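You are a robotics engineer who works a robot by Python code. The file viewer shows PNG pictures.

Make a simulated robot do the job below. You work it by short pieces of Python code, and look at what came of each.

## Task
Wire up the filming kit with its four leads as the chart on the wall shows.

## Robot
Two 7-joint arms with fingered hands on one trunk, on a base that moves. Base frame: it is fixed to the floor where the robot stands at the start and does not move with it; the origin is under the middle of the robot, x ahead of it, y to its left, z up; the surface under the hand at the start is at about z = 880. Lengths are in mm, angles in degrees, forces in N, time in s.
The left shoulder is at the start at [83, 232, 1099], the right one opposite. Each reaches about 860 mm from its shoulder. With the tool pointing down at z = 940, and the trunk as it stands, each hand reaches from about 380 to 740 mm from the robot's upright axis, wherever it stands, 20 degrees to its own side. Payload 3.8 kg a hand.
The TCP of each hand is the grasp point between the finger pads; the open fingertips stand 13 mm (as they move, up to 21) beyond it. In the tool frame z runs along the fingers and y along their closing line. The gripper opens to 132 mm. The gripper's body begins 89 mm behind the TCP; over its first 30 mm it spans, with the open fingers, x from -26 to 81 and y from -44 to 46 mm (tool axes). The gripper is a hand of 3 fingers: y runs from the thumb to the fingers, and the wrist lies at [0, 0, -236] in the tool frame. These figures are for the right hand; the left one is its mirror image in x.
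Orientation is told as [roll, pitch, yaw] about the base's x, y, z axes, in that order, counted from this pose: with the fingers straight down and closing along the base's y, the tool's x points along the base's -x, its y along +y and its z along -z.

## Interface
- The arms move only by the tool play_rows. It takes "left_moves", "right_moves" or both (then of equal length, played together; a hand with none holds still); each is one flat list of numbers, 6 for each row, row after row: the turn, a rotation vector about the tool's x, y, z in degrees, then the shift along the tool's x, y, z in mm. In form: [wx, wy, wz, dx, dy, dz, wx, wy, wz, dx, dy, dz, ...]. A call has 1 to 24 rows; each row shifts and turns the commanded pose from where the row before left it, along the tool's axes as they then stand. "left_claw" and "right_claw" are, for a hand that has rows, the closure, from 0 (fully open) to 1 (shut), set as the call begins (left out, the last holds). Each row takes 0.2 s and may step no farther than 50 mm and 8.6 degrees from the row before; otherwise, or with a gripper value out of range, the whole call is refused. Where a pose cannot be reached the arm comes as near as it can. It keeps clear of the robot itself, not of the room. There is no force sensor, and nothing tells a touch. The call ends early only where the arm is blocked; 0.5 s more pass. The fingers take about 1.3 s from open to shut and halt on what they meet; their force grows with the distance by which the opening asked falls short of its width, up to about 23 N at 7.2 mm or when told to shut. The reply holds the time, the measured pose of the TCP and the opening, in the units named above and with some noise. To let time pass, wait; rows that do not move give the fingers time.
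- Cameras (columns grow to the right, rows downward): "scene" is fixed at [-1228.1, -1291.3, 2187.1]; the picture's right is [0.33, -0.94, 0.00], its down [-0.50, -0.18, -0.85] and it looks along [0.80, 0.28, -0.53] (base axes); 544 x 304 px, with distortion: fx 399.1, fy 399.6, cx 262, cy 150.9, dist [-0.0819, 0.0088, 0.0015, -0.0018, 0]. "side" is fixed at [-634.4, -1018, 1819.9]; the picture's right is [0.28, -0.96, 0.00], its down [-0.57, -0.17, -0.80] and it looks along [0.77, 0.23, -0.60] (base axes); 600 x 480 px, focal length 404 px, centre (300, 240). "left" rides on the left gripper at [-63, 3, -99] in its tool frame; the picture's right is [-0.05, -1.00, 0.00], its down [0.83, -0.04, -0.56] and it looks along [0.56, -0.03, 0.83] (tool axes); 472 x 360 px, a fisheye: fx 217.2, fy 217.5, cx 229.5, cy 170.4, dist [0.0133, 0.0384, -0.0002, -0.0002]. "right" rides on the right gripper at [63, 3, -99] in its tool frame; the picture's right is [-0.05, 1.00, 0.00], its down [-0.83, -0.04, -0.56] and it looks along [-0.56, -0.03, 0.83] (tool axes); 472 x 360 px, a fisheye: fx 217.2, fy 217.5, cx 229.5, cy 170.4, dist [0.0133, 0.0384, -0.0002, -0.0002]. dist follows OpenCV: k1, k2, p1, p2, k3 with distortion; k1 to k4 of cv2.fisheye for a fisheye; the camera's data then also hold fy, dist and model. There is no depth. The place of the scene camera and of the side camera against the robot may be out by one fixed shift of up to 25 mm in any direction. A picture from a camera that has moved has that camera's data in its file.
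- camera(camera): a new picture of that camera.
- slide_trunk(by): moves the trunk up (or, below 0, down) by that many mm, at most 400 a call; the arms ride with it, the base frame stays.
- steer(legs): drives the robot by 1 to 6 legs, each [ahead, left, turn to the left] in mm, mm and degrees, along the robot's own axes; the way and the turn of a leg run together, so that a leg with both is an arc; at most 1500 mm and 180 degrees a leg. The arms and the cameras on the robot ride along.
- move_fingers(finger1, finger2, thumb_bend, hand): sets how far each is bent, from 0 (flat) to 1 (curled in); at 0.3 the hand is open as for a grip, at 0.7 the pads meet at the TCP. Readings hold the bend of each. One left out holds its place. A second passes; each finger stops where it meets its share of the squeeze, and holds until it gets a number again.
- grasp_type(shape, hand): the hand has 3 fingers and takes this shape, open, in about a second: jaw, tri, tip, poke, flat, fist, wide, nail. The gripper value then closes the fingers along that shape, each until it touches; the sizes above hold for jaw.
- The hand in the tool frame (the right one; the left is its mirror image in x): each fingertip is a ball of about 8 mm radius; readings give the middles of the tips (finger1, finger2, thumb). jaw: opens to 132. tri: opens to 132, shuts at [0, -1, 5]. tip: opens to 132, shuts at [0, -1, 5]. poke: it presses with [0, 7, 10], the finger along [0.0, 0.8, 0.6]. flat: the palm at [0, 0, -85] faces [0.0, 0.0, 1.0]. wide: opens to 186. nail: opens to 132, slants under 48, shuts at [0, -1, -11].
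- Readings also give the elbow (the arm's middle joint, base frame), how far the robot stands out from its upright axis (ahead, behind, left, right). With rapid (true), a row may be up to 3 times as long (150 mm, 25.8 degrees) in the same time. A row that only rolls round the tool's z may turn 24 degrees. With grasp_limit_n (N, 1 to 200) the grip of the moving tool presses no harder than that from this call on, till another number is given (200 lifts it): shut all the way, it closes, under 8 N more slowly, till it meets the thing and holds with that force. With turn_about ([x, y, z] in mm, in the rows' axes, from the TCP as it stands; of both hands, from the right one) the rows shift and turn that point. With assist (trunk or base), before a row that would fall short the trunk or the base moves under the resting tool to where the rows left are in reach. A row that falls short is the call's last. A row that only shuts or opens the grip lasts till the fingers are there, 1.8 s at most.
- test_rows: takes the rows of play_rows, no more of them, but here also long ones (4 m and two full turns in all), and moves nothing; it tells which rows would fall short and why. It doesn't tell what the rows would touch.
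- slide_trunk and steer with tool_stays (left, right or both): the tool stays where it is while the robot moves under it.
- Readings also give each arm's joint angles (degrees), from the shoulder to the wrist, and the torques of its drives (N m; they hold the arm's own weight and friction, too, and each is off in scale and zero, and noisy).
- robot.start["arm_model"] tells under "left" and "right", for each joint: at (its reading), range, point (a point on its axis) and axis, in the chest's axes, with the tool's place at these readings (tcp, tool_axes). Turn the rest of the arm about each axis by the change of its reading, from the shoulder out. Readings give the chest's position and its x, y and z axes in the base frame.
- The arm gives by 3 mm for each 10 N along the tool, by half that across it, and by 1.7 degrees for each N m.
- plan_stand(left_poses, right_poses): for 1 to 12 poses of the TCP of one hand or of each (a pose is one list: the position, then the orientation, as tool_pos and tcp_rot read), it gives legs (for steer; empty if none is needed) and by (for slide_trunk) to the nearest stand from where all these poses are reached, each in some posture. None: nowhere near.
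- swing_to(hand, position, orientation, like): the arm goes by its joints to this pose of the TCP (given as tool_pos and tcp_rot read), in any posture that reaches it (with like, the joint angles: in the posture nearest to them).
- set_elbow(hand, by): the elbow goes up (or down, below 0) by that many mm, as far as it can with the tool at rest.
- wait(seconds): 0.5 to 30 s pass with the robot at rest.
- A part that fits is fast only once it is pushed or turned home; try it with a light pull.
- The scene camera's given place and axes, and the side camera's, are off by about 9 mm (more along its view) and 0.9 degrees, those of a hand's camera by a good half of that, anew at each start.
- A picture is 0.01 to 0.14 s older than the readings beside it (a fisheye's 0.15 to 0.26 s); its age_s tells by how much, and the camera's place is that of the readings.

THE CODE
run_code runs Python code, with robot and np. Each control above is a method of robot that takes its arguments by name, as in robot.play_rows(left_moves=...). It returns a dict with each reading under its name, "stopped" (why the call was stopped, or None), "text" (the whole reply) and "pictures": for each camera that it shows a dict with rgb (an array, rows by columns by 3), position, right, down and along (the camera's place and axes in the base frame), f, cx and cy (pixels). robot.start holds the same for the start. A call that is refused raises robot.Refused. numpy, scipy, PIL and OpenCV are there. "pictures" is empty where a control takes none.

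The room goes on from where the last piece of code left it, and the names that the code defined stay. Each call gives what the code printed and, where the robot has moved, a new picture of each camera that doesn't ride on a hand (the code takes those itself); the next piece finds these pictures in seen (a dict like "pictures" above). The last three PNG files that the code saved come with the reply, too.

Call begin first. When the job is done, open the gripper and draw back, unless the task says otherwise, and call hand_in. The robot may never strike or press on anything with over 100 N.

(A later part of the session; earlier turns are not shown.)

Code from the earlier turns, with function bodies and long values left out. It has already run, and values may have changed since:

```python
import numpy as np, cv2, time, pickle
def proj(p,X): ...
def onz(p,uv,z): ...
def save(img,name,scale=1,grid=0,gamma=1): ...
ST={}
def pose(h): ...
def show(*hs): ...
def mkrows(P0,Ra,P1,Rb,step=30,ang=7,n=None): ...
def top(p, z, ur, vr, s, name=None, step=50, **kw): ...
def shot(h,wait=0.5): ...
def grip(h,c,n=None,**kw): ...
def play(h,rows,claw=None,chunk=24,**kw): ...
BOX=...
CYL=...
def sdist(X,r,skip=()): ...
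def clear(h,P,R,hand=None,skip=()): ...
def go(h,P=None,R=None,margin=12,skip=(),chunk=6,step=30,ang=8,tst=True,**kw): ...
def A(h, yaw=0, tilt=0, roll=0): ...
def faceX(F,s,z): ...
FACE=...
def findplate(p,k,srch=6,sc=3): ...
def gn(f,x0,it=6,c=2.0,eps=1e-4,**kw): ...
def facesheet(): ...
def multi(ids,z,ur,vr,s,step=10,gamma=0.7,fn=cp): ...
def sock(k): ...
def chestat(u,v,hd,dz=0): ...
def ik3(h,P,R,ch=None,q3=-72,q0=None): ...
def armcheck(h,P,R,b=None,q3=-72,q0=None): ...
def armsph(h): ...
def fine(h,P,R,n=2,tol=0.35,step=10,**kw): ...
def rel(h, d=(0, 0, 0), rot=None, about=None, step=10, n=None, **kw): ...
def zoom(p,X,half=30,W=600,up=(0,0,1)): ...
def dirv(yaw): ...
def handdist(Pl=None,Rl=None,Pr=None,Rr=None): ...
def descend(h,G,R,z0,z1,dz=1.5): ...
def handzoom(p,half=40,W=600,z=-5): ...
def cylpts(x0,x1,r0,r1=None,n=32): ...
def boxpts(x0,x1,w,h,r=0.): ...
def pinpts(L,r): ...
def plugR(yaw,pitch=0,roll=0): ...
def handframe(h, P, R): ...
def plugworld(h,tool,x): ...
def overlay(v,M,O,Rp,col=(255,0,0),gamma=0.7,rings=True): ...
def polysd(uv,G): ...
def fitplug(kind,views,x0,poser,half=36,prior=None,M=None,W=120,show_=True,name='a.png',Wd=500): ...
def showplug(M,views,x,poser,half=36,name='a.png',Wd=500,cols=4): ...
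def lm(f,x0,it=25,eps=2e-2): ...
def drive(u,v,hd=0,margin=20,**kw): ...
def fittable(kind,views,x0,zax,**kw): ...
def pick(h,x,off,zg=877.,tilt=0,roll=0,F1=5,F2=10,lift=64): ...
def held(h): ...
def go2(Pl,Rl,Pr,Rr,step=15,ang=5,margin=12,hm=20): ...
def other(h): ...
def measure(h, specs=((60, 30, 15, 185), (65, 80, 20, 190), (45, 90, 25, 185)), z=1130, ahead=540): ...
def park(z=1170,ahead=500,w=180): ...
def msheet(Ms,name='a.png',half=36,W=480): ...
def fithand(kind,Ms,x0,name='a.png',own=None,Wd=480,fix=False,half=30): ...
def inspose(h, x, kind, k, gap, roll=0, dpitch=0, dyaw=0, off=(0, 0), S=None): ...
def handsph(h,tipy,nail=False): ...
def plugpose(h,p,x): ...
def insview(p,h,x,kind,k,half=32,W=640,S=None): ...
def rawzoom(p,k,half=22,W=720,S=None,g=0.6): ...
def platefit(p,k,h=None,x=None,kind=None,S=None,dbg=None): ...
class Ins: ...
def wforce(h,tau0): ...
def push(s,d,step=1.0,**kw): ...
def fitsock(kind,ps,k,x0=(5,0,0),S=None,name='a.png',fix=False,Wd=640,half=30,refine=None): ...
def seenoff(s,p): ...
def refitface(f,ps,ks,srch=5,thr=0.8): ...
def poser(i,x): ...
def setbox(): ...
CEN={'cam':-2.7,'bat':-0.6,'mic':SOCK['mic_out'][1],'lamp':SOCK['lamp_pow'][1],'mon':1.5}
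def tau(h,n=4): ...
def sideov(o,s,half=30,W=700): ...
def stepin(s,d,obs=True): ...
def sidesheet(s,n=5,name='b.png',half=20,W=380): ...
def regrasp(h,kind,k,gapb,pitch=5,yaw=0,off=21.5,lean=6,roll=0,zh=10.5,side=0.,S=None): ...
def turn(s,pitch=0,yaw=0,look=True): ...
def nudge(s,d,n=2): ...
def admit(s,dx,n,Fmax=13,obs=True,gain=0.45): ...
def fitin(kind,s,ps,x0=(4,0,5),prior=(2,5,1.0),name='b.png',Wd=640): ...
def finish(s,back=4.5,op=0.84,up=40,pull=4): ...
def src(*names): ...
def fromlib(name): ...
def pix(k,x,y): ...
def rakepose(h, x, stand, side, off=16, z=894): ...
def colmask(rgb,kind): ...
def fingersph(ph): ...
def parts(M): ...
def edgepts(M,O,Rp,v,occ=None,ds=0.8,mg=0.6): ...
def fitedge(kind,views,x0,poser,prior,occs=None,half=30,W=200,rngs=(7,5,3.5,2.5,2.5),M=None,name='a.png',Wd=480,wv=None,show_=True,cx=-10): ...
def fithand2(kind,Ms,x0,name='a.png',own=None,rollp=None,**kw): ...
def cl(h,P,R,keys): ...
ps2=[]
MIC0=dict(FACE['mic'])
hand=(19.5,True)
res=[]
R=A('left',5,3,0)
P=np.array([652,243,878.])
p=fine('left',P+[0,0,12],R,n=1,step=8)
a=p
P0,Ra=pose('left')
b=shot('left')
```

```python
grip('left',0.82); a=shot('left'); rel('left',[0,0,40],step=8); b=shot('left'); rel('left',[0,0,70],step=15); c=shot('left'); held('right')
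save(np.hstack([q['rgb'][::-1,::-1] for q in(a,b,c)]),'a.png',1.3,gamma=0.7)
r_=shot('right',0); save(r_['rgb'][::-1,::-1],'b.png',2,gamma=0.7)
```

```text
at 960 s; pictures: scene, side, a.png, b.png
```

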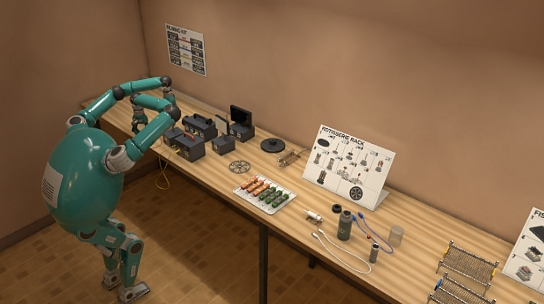

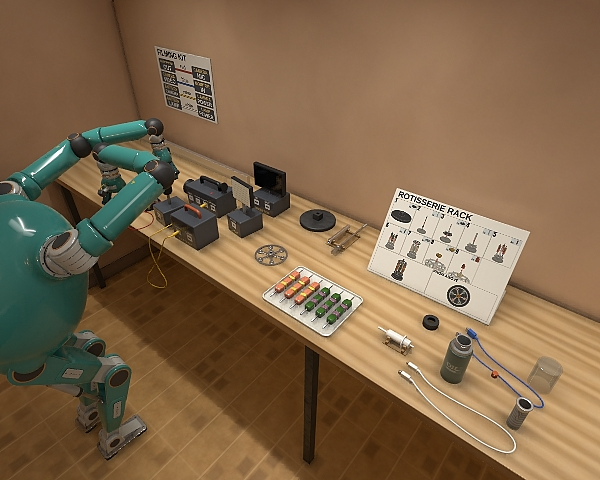

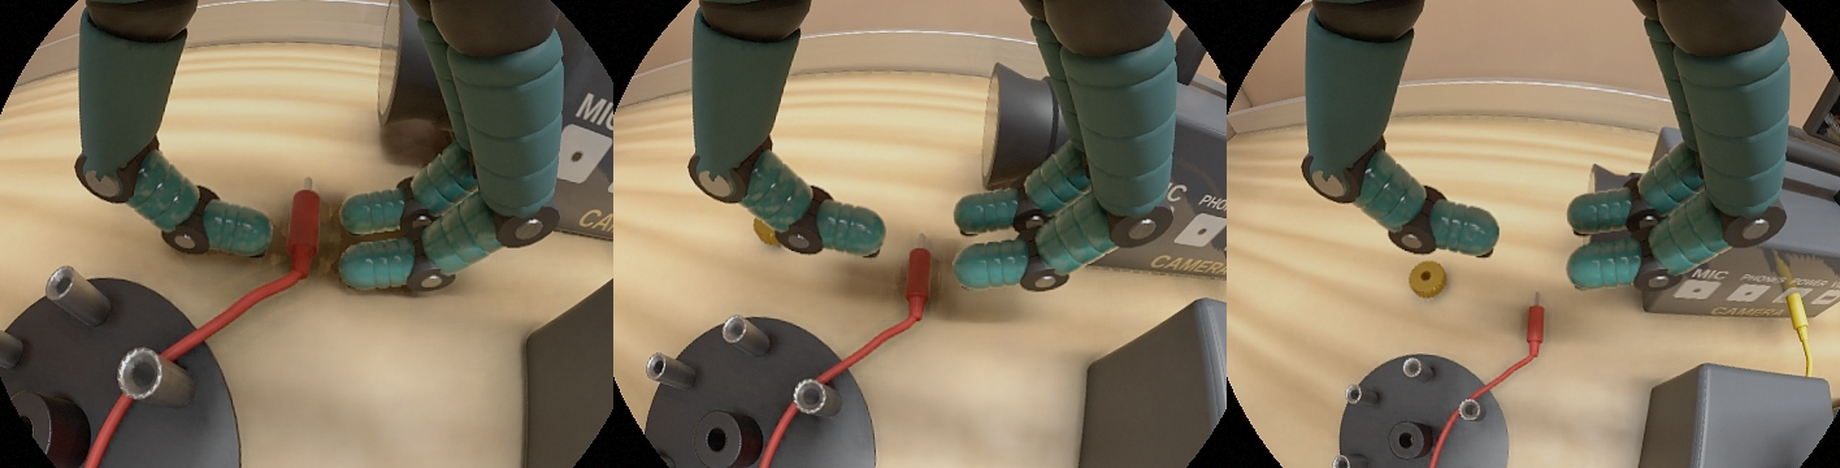

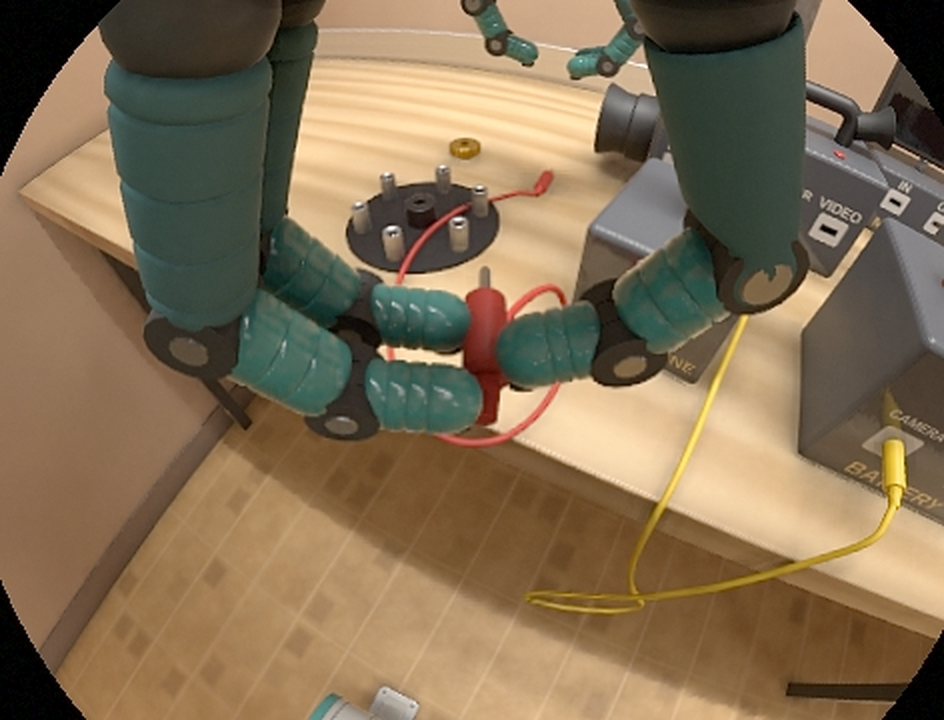

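```python
grip('left',0.3)
go('left',[600,340,1080],A('left',-40,10),step=20); go('left',[500,380,1050],A('left',-85,15),step=20,margin=12); print(handdist()); p=shot('left'); show()
save(p['rgb'][::-1,::-1],'a.png',2.5,gamma=0.7)
```

```text
146.8
left pos [ 501.2  378.2 1050.6] rpy [ 0.  15.1 95.2] open 91.6 q [116, 86, -59, 102, 118, -97, -125] elb [ 286.  624. 1171.]
right pos [385.6 162.7 989.5] rpy [-0.1 -0.1 30. ] open 3.7 q [138, 42, -78, 110, 115, -86, -22] elb [ 395. -130. 1232.]
base [ 19. 134.] 0.1 trunk [-380.0, 101.0] t 966.0
at 966 s; pictures: scene, side, a.png
```

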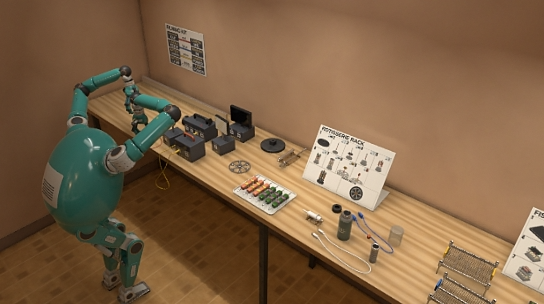

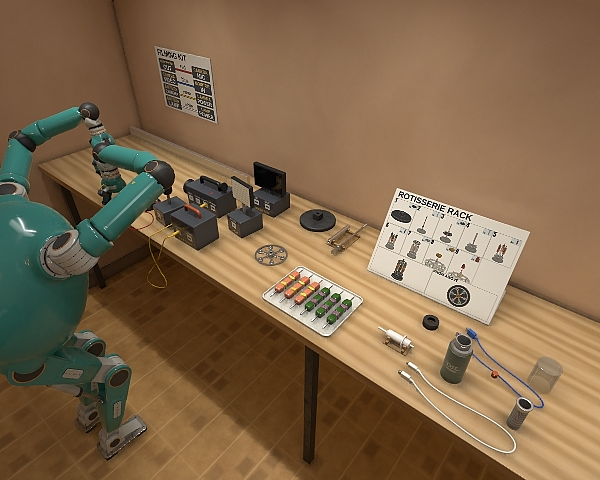

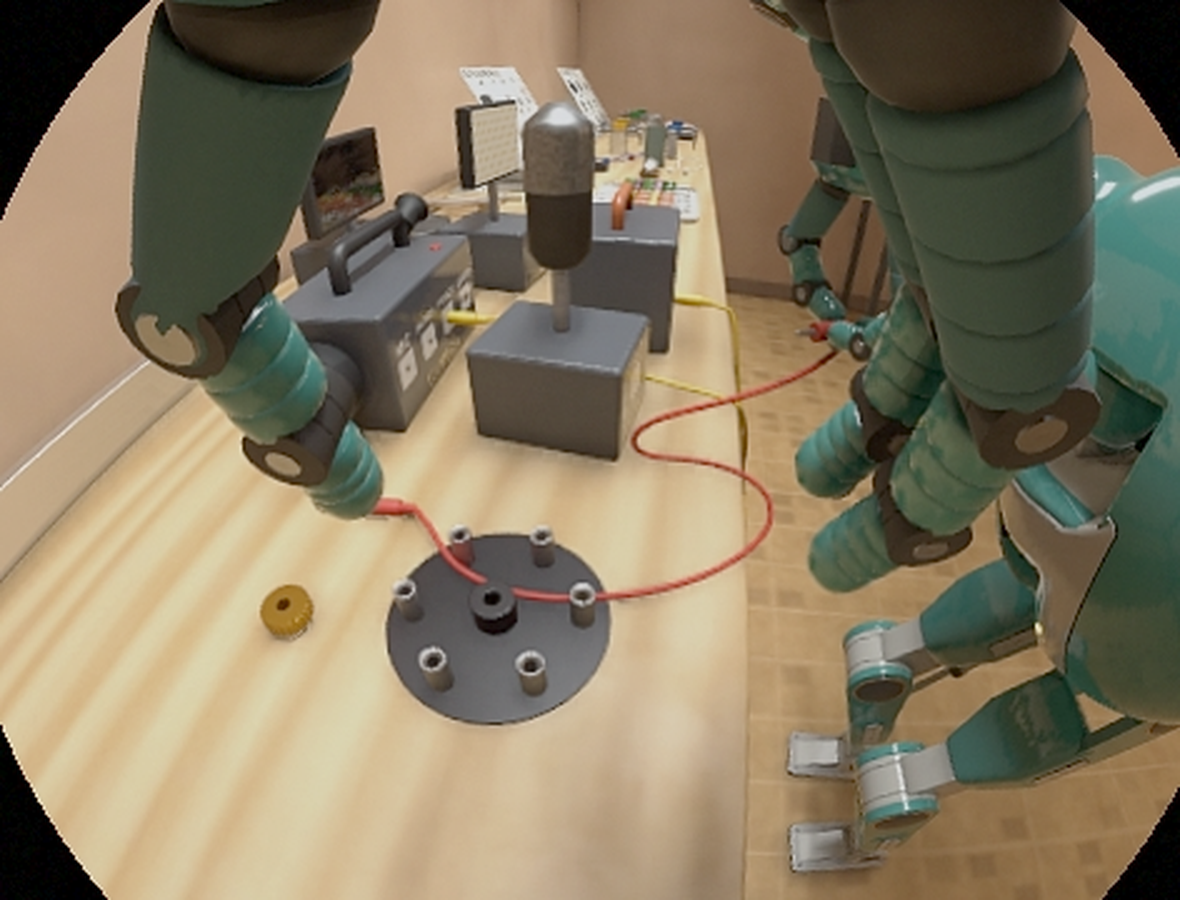

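```python
drive(-70,200,0,tool_stays='both'); held('right')
go('left',[470,400,1050],A('left',-100,15),step=20,margin=12)
go('right',[335,140,960],A('right',15,0),step=12); a=shot('left'); held('right')
go('right',[325,140,860],A('right',5,0),step=12); b=shot('left'); held('right'); show()
save(np.hstack([q['rgb'][::-1,::-1] for q in(a,b)]),'a.png',1.8,gamma=0.7)
```

```text
move off by [-1.7 -1.6  2.1] 0.2
left pos [ 472.1  401.6 1049.7] rpy [-0.1 15.1 79.9] open 91.6 q [116, 70, -58, 84, 113, -103, -142] elb [ 262.  633. 1163.]
right pos [323.4 138.5 862.3] rpy [-0.1 -0.1  5.1] open 3.8 q [124, 55, -89, 123, 98, -76, -2] elb [ 311. -155. 1167.]
base [-68. 199.] 0.0 trunk [-380.0, 101.0] t 975.1
at 975 s; pictures: scene, side, a.png
```

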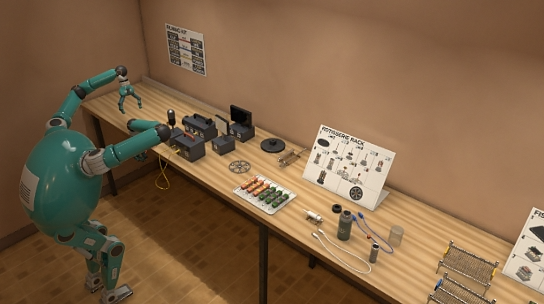

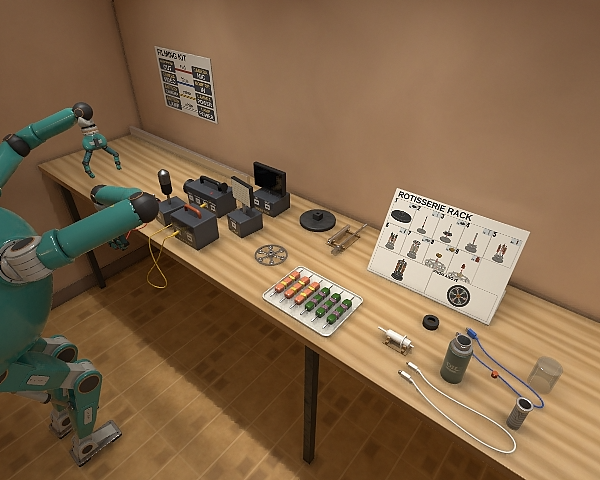

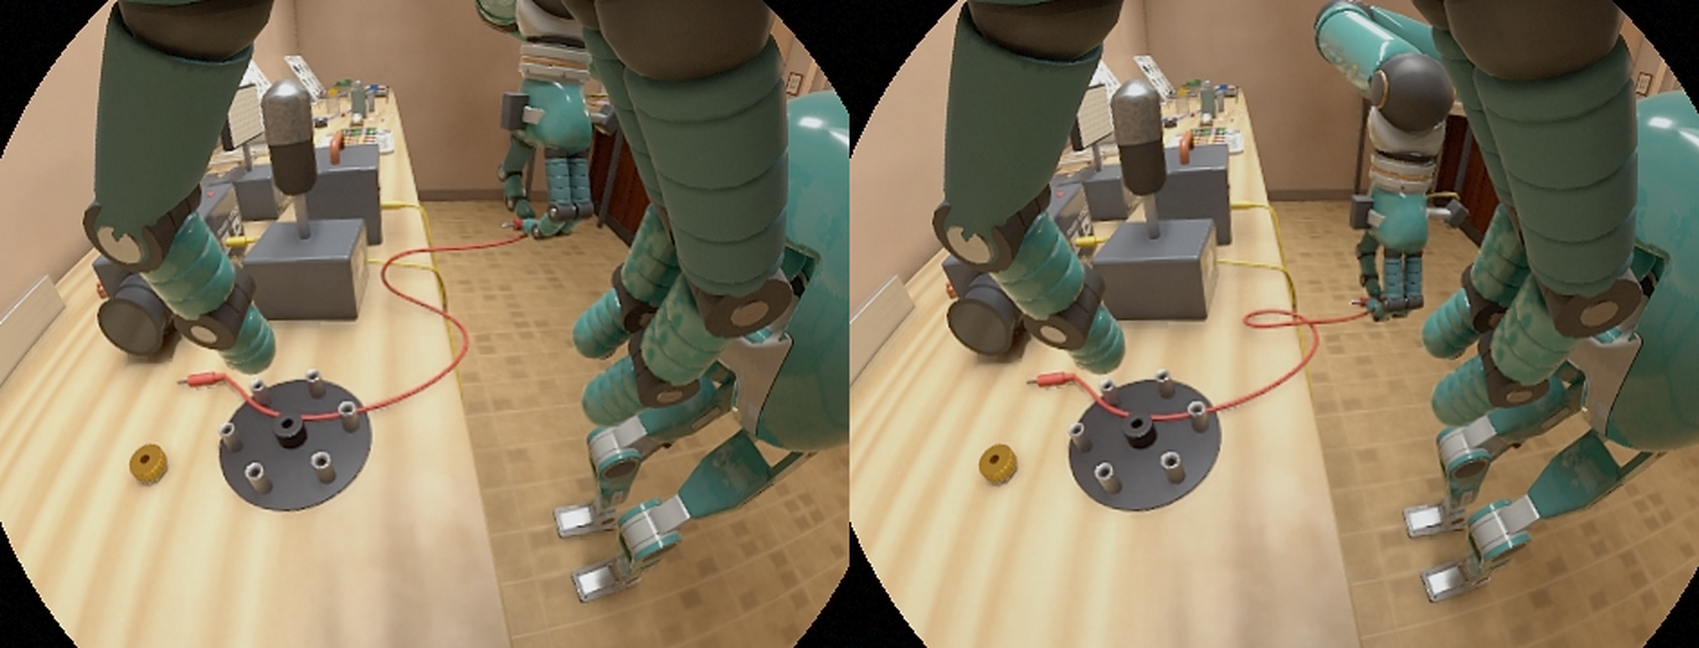

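```python
drive(-170,200,0); held('right'); a=shot('left')
go('right',[225,140,800],A('right',5,0),step=12); b=shot('left'); held('right'); show()
save(np.hstack([q['rgb'][::-1,::-1] for q in(a,b)]),'a.png',1.8,gamma=0.7)
```

```text
left pos [ 370.7  402.1 1049.8] rpy [-0.1 15.1 79.9] open 91.6 q [116, 70, -58, 84, 113, -103, -142] elb [ 163.  632. 1162.]
right pos [222.7 140.2 798.8] rpy [-0.1  0.   5.1] open 3.8 q [117, 51, -93, 122, 89, -72, 1] elb [ 221. -144. 1124.]
base [-166.  202.] -0.1 trunk [-380.0, 101.0] t 979.6
at 980 s; pictures: scene, side, a.png
```

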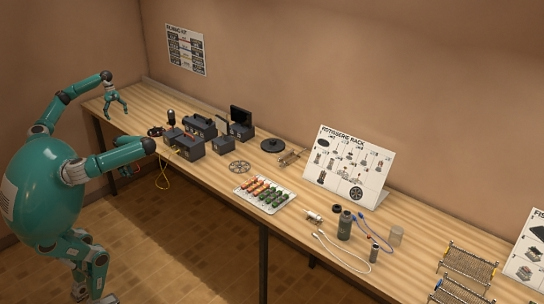

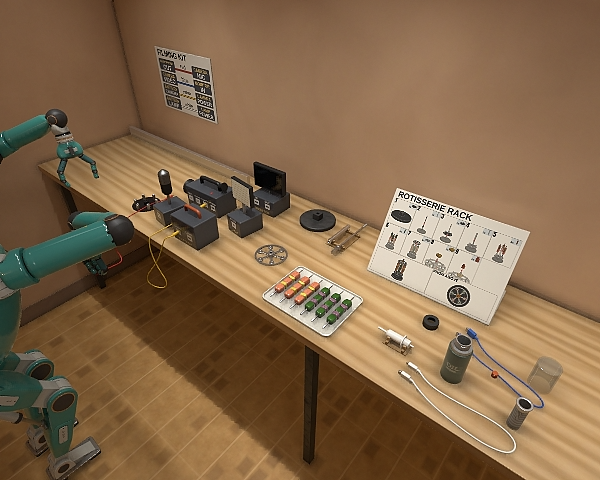

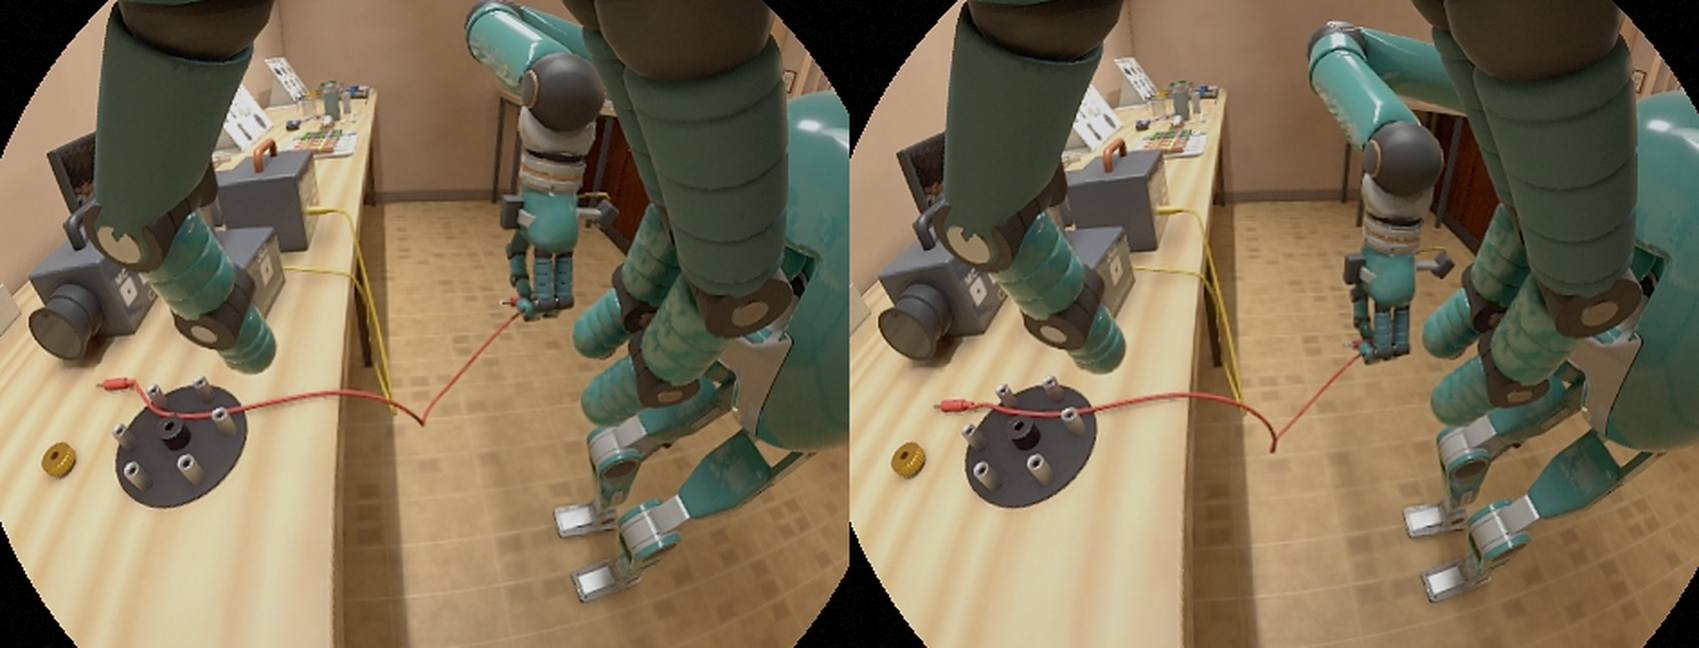

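```python
go('right',[260,130,935],A('right',0,0),step=12); drive(-70,200,0); held('right'); a=shot('left')
go('right',[385,128,930],A('right',0,0),step=10); r1=shot('right'); b=shot('left',0)
save(np.hstack([q['rgb'][::-1,::-1] for q in(b,r1)]),'a.png',1.8,gamma=0.7)
print(findplate(r1,'mic_out',8),findplate(b,'mic_out',8),findplate(a,'mic_out',8))
top(b,880.5,(420,720),(60,380),3,'b.png',step=20,gamma=0.7)
```

```text
(np.float64(3.1546245800810064), np.float64(925.1639899778858), 0.9544106721878052) (np.float64(-1.273238898579577), np.float64(925.7308126408353), 0.8054512143135071) (np.float64(-0.2617617858094964), np.float64(925.035674365212), 0.7996965646743774)
at 988 s; pictures: scene, side, a.png, b.png
```

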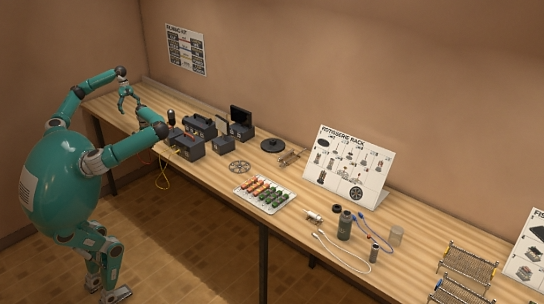

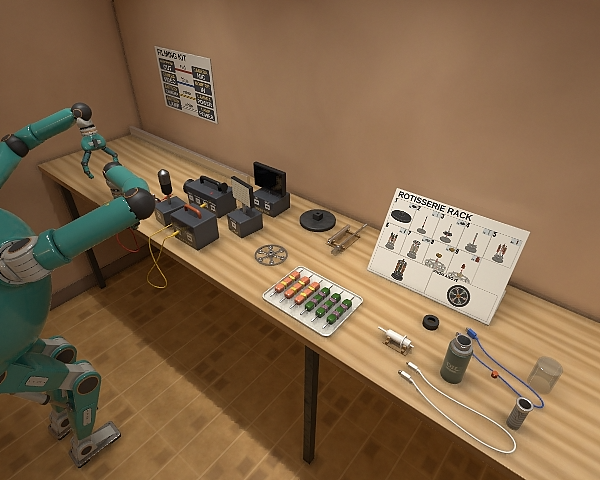

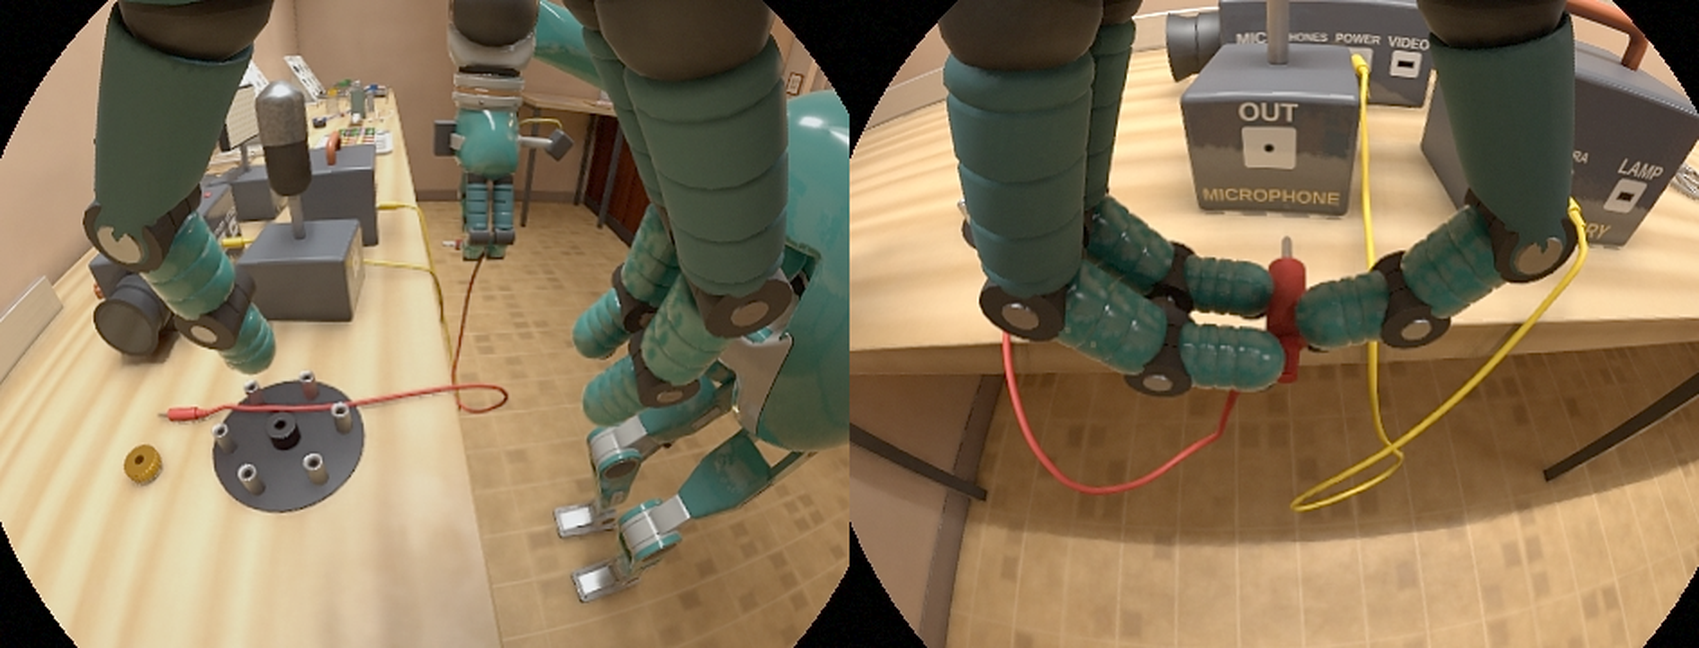

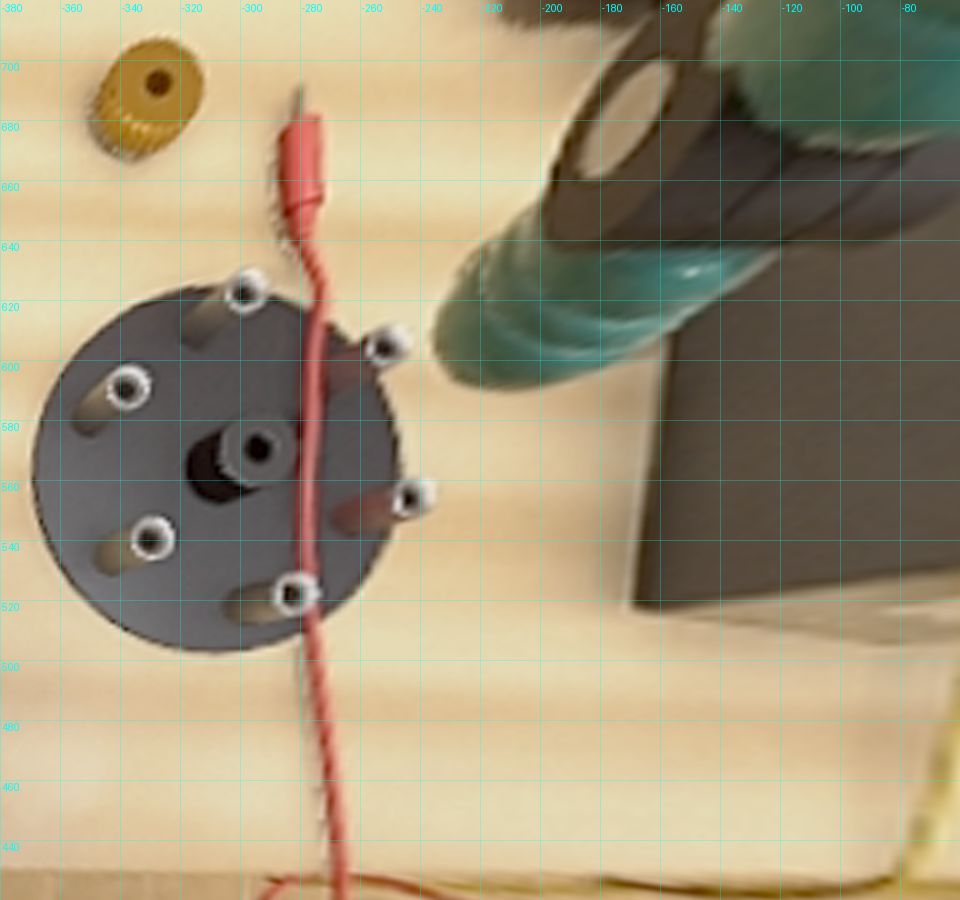

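```python
DEV={'mic':(107,87,76),'lamp':(107,87,76),'mon':(107,127,78)}
def fitdev(f,ps,k,name='a.png',rngs=(9,6,4,3,2.5),apply=True):
    d,w,hh=DEV[f]; M={'body':boxpts(0.3,d,w,hh-1,3.),'L':0}; F=FACE[f]; c=faceX(F,CEN[f],0)
    poser=lambda i,x:(np.array([x[0],x[1],880+hh/2]),plugR(x[2]))
    x=fitedge('red',ps,[c[0],c[1],F['yaw']],poser,[10,10,10],None,half=85,W=300,rngs=rngs,M=M,name=name,Wd=600,cx=40)
    if apply:
        F.update(yaw=x[2]); c=faceX(F,CEN[f],0); F.update(u=F['u']+x[0]-c[0],v=F['v']+x[1]-c[1]); setbox()
    print(f,'box fit',x.round(2),'centre',(np.r_[x[:2],0]+dirv(x[2])*53.5)[:2].round(1),'socket',sock(k)[0].round(2)); return x
fitdev('mic',[r1,a,b],'mic_out'); print([findplate(q,'mic_out',4) for q in(r1,a,b)])
hand=(8.5,True)
for z,ro,ti in((897,30,-2),(900,35,-2)):
    for u in(645,638,616):
        R=A('left',-3,ti,ro); P=np.array([u,147.,z]); S=handsph('left',*hand); X=P+S[:,:3]@R.T; allk=list(BOX)+list(CYL)
        print(z,ro,u,{k:round(float(sdist(X,S[:,3],[j for j in allk if j!=k])[0]),1) for k in['mic','michead','micpost','cam','table','disc']})
print(armcheck('left',[645,147,900],A('left',-3,-2,35),(0,200,0)),armcheck('right',[385,128,930],A('right',0),(0,200,0)),armcheck('right',[470,128,917],A('right',0),(0,200,0)))
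```

```text
mic box fit [509.48 127.3   -6.85] centre [562.6 120.9] socket [509.48 127.3  925.  ]
[(np.float64(0.6605147110777106), np.float64(924.7117115277543), 0.9571707248687744), (np.float64(1.0306462036924566), np.float64(922.8527646381154), 0.7989962100982666), (np.float64(-0.029845656220415573), np.float64(923.549509676148), 0.8022533059120178)]
897 30 645 {'mic': 5.7, 'michead': 44.1, 'micpost': 54.3, 'cam': 6.5, 'table': 7.1, 'disc': 53.5}
897 30 638 {'mic': -1.2, 'michead': 42.1, 'micpost': 47.3, 'cam': 13.4, 'table': 7.1, 'disc': 48.7}
897 30 616 {'mic': -23.0, 'michead': 31.1, 'micpost': 25.3, 'cam': 30.8, 'table': 7.1, 'disc': 35.1}
900 35 645 {'mic': 5.6, 'michead': 51.9, 'micpost': 54.8, 'cam': 6.5, 'table': 7.2, 'disc': 52.0}
900 35 638 {'mic': -1.3, 'michead': 46.4, 'micpost': 47.8, 'cam': 13.4, 'table': 7.2, 'disc': 47.1}
900 35 616 {'mic': -23.1, 'michead': 31.3, 'micpost': 25.9, 'cam': 35.3, 'table': 7.2, 'disc': 33.1}
([113, 31, -72, 44, 119, -74, -60], np.float64(0.0), [408.0, 442.0, 1087.0], 91, 'lens') ([120, 58, -72, 123, 104, -90, 3], np.float64(0.0), [370.0, -171.0, 1159.0], 115, 'michead') ([116, 54, -72, 106, 99, -92, -12], np.float64(0.0), [380.0, -157.0, 1136.0], 32, 'michead')
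at 988 s; pictures: a.png
```

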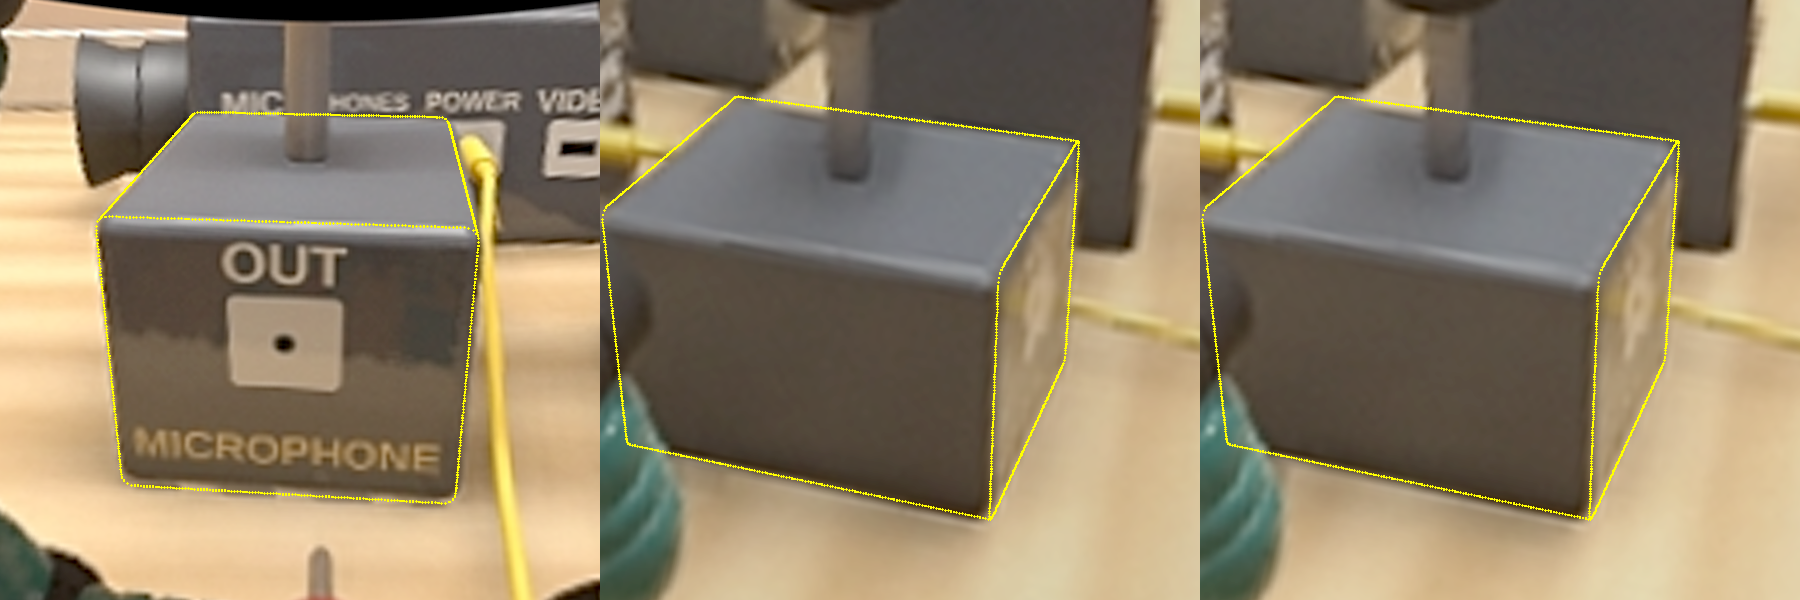

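```python
go('left',[520,340,1080],A('left',-30,10),step=20); grip('left',1.0,grasp_limit_n=10); print(ST['left_opening'],ST['left_fingertips'])
drive(15,190,0,tool_stays='both'); held('right')
R=A('left',-3,-2,35)
go('left',[630,215,1010],R,step=15); go('left',[645,175,975],R,step=10,margin=5)
p=fine('left',[645,165,960],R,n=1); go('left',[645,150,901],R,step=8,margin=3); p=fine('left',[644,145,900],R,n=1); tl=tau('left')
r2=shot('right',0); save(np.hstack([q['rgb'][::-1,::-1] for q in(p,r2)]),'b.png',1.8,gamma=0.7); fitdev('mic',[r2],'mic_out'); show()
```

```text
0.0 [[-12.3, 3.9, -10.8], [11.7, 3.3, -11.0], [0.3, -6.9, -10.1]]
mic box fit [507.54 127.16  -7.5 ] centre [560.6 120.2] socket [507.54 127.16 925.  ]
left pos [644.  144.2 900.7] rpy [ 34.8  -1.6 175.7] open 0.0 q [111, 35, -68, 55, 114, -74, -54] elb [ 421.  460. 1075.]
right pos [383.8 126.  929.6] rpy [-0.1 -0.1 -0.4] open 3.8 q [132, 58, -83, 125, 109, -81, 4] elb [ 377. -170. 1200.]
base [ 14. 189.] 0.3 trunk [-378.0, 104.0] t 1012.4
at 1013 s; pictures: scene, side, b.png, a.png
```

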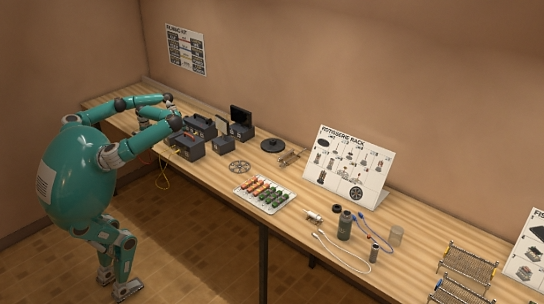

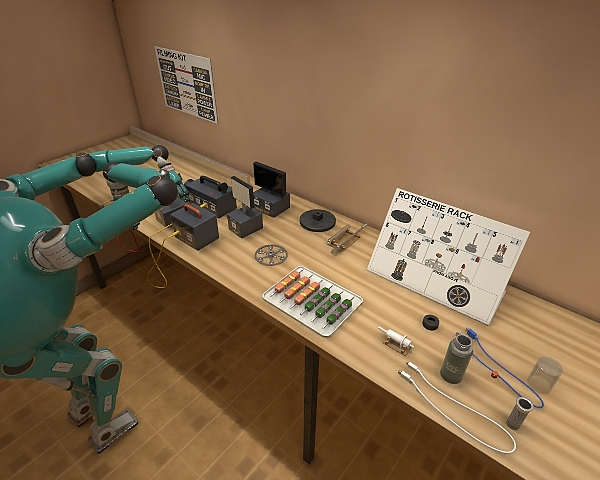

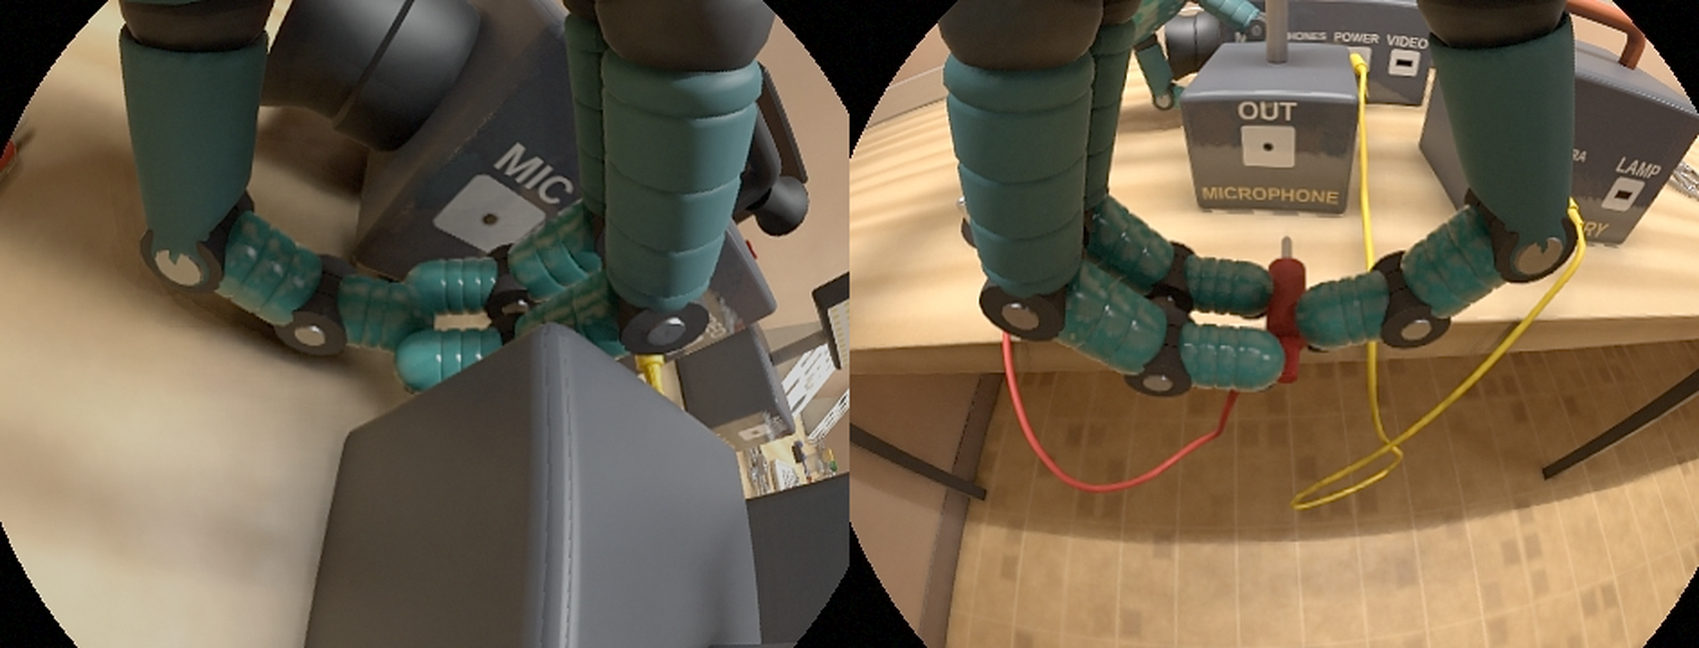

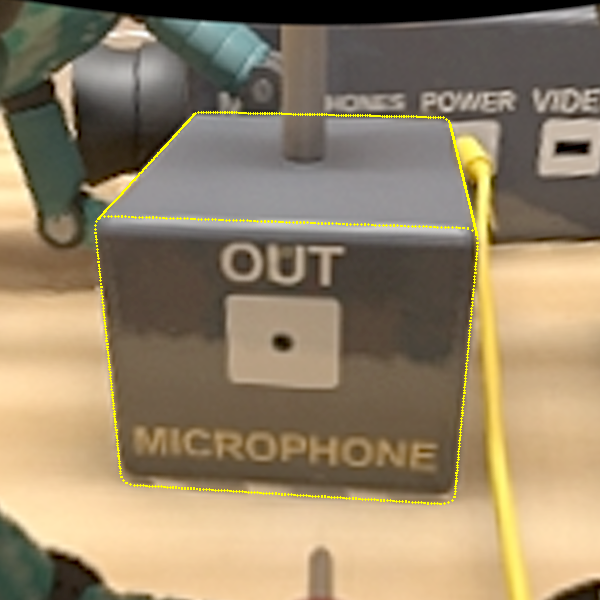

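```python
R=A('left',-3,-2,35)
def micpose(k='mic_out',f='mic',h='right',name='a.png'):
    r=shot(h); x=fitdev(f,[r],k,name); q=findplate(r,k,6); 
    if q: X=onz(r,proj(r,faceX(FACE[f],q[0],q[1])),925.); print(' plate',np.round(q,2),'-> at',X.round(1))
    return r
for d in([-7,1,0],[-7,3,0]):
    rel('left',d,step=2); print(pose('left')[0].round(1),wforce('left',tl).round(1)); 
    if d[1]==3: FACE['mic']['u']-=7
    r2=micpose()
held('right')
```

```text
[639.2 146.1 900.3] [-5.9  0.8  0.3]
mic box fit [507.04 126.86  -6.88] centre [560.2 120.5] socket [507.04 126.86 925.  ]
 plate [  0.42 924.99   0.95] -> at [507.1 127.2 925. ]
[633.  150.6 900.5] [-6.4 -0.6  0.4]
mic box fit [502.23 124.34  -4.39] centre [555.6 120.2] socket [502.23 124.34 925.  ]
 plate [  0.74 925.15   0.95] -> at [502.5 124.3 925. ]
at 1019 s; pictures: scene, side, a.png
```

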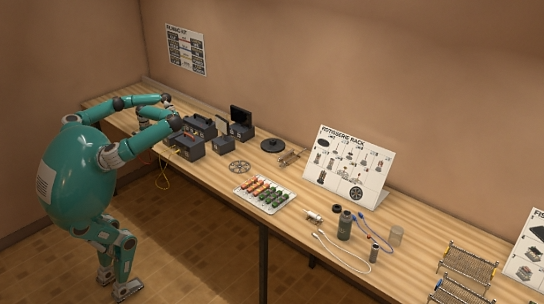

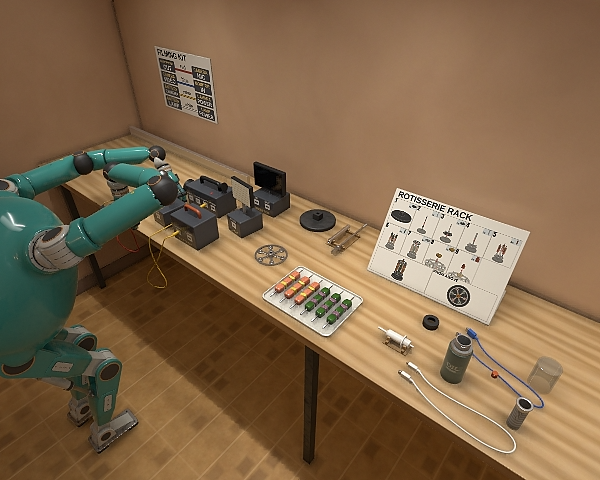

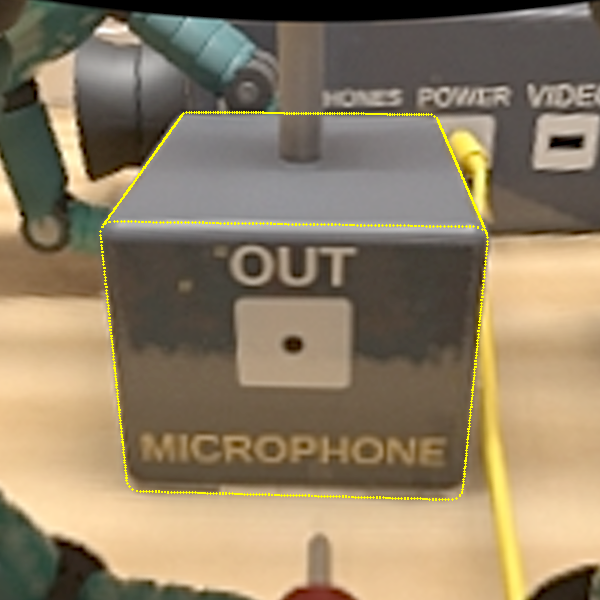

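```python
for d in([-9,1,0],[-9,1,0]):
    rel('left',d,step=2); print(pose('left')[0].round(1),wforce('left',tl).round(1)); FACE['mic']['u']-=8
    r2=micpose()
held('right'); l2=shot('left',0); fitdev('mic',[r2,l2],'mic_out','b.png',apply=False)
```

```text
[623.7 149.6 900.8] [-5.8 -1.4  0.6]
mic box fit [494.05 120.71  -0.53] centre [547.6 120.2] socket [494.05 120.71 925.  ]
 plate [  0.82 924.93   0.95] -> at [493.9 120.6 925. ]
[615.2 152.7 901. ] [-5.2 -1.6  1.9]
mic box fit [486.34 117.61   2.23] centre [539.8 119.7] socket [486.34 117.61 925.  ]
 plate [  1.06 924.89   0.95] -> at [486.2 117.3 925. ]
mic box fit [486.23 117.38   3.57] centre [539.6 120.7] socket [486.34 117.61 925.  ]
at 1026 s; pictures: scene, side, a.png, b.png
```

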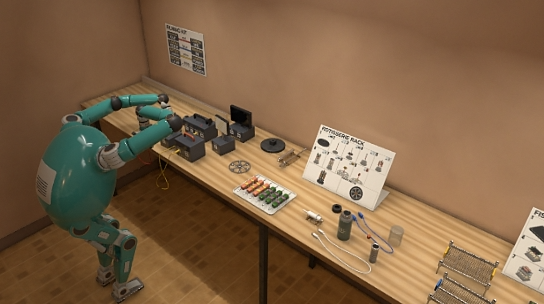

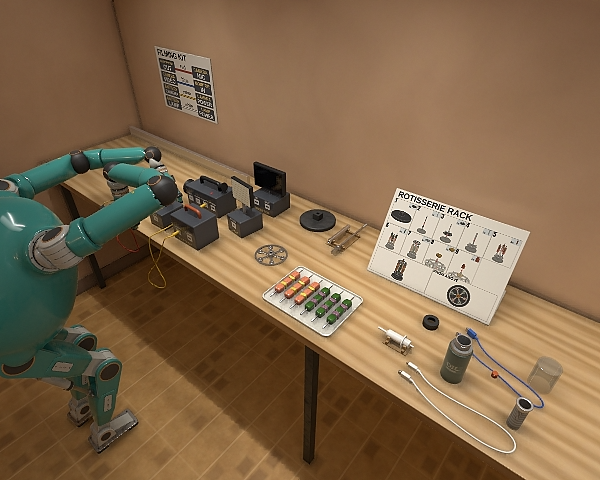

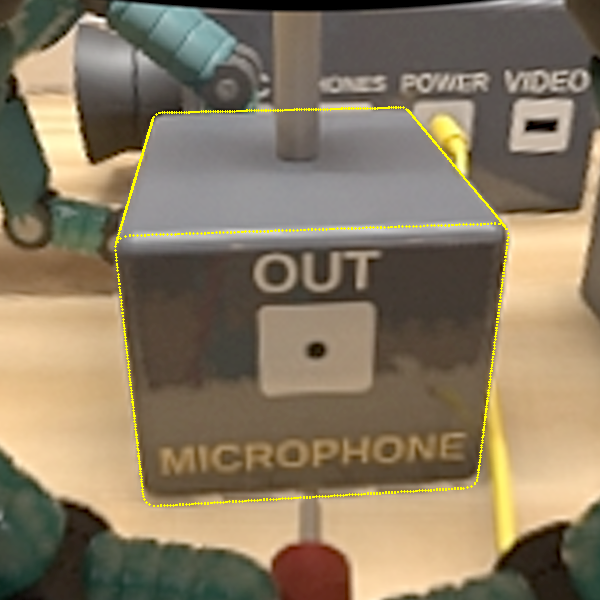

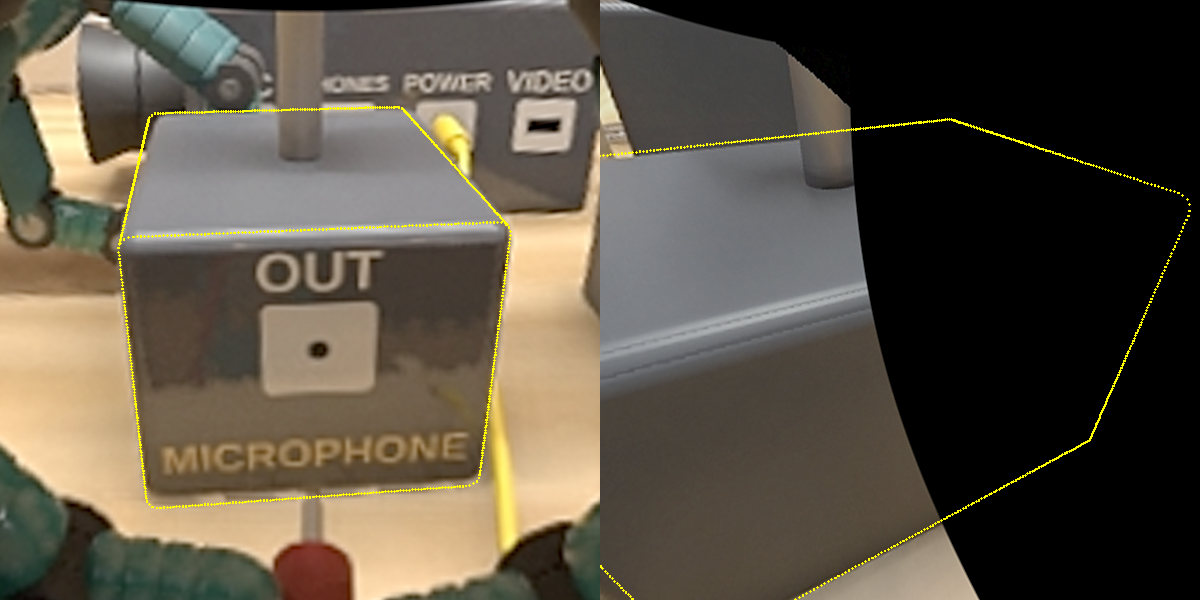

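```python
R=A('left',-3,-2,35)
rel('left',[5,0,0],step=2); fine('left',[620,139.5,901],R,n=1,step=4); p=fine('left',[616.3,139.5,901],R,n=2,step=2); print(p['toolf'][0])
rs=[r2]
for P_,yw in(([400,165,935],-10),([415,80,945],12),([420,118,930],2)):
    go('right',P_,A('right',yw,0),step=10,margin=8); rs.append(shot('right'))
held('right')
fitdev('mic',rs,'mic_out','a.png'); x=refitface('mic',rs,['mic_out']); print([np.round(findplate(q,'mic_out',4),2) for q in rs])
```

```text
[615.85217781 140.07767972 901.59122788]
mic box fit [485.73 117.66   2.51] centre [539.2 120. ] socket [485.73 117.66 925.  ]
mic 4 was [485.7  118.38   2.51] now [486.76 118.77   2.51] res 0.94
[array([  1.07, 925.24,   0.95]), array([ -0.59, 925.41,   0.95]), array([  0.7 , 925.65,   0.94]), array([  0.09, 926.38,   0.94])]
at 1043 s; pictures: scene, side
```

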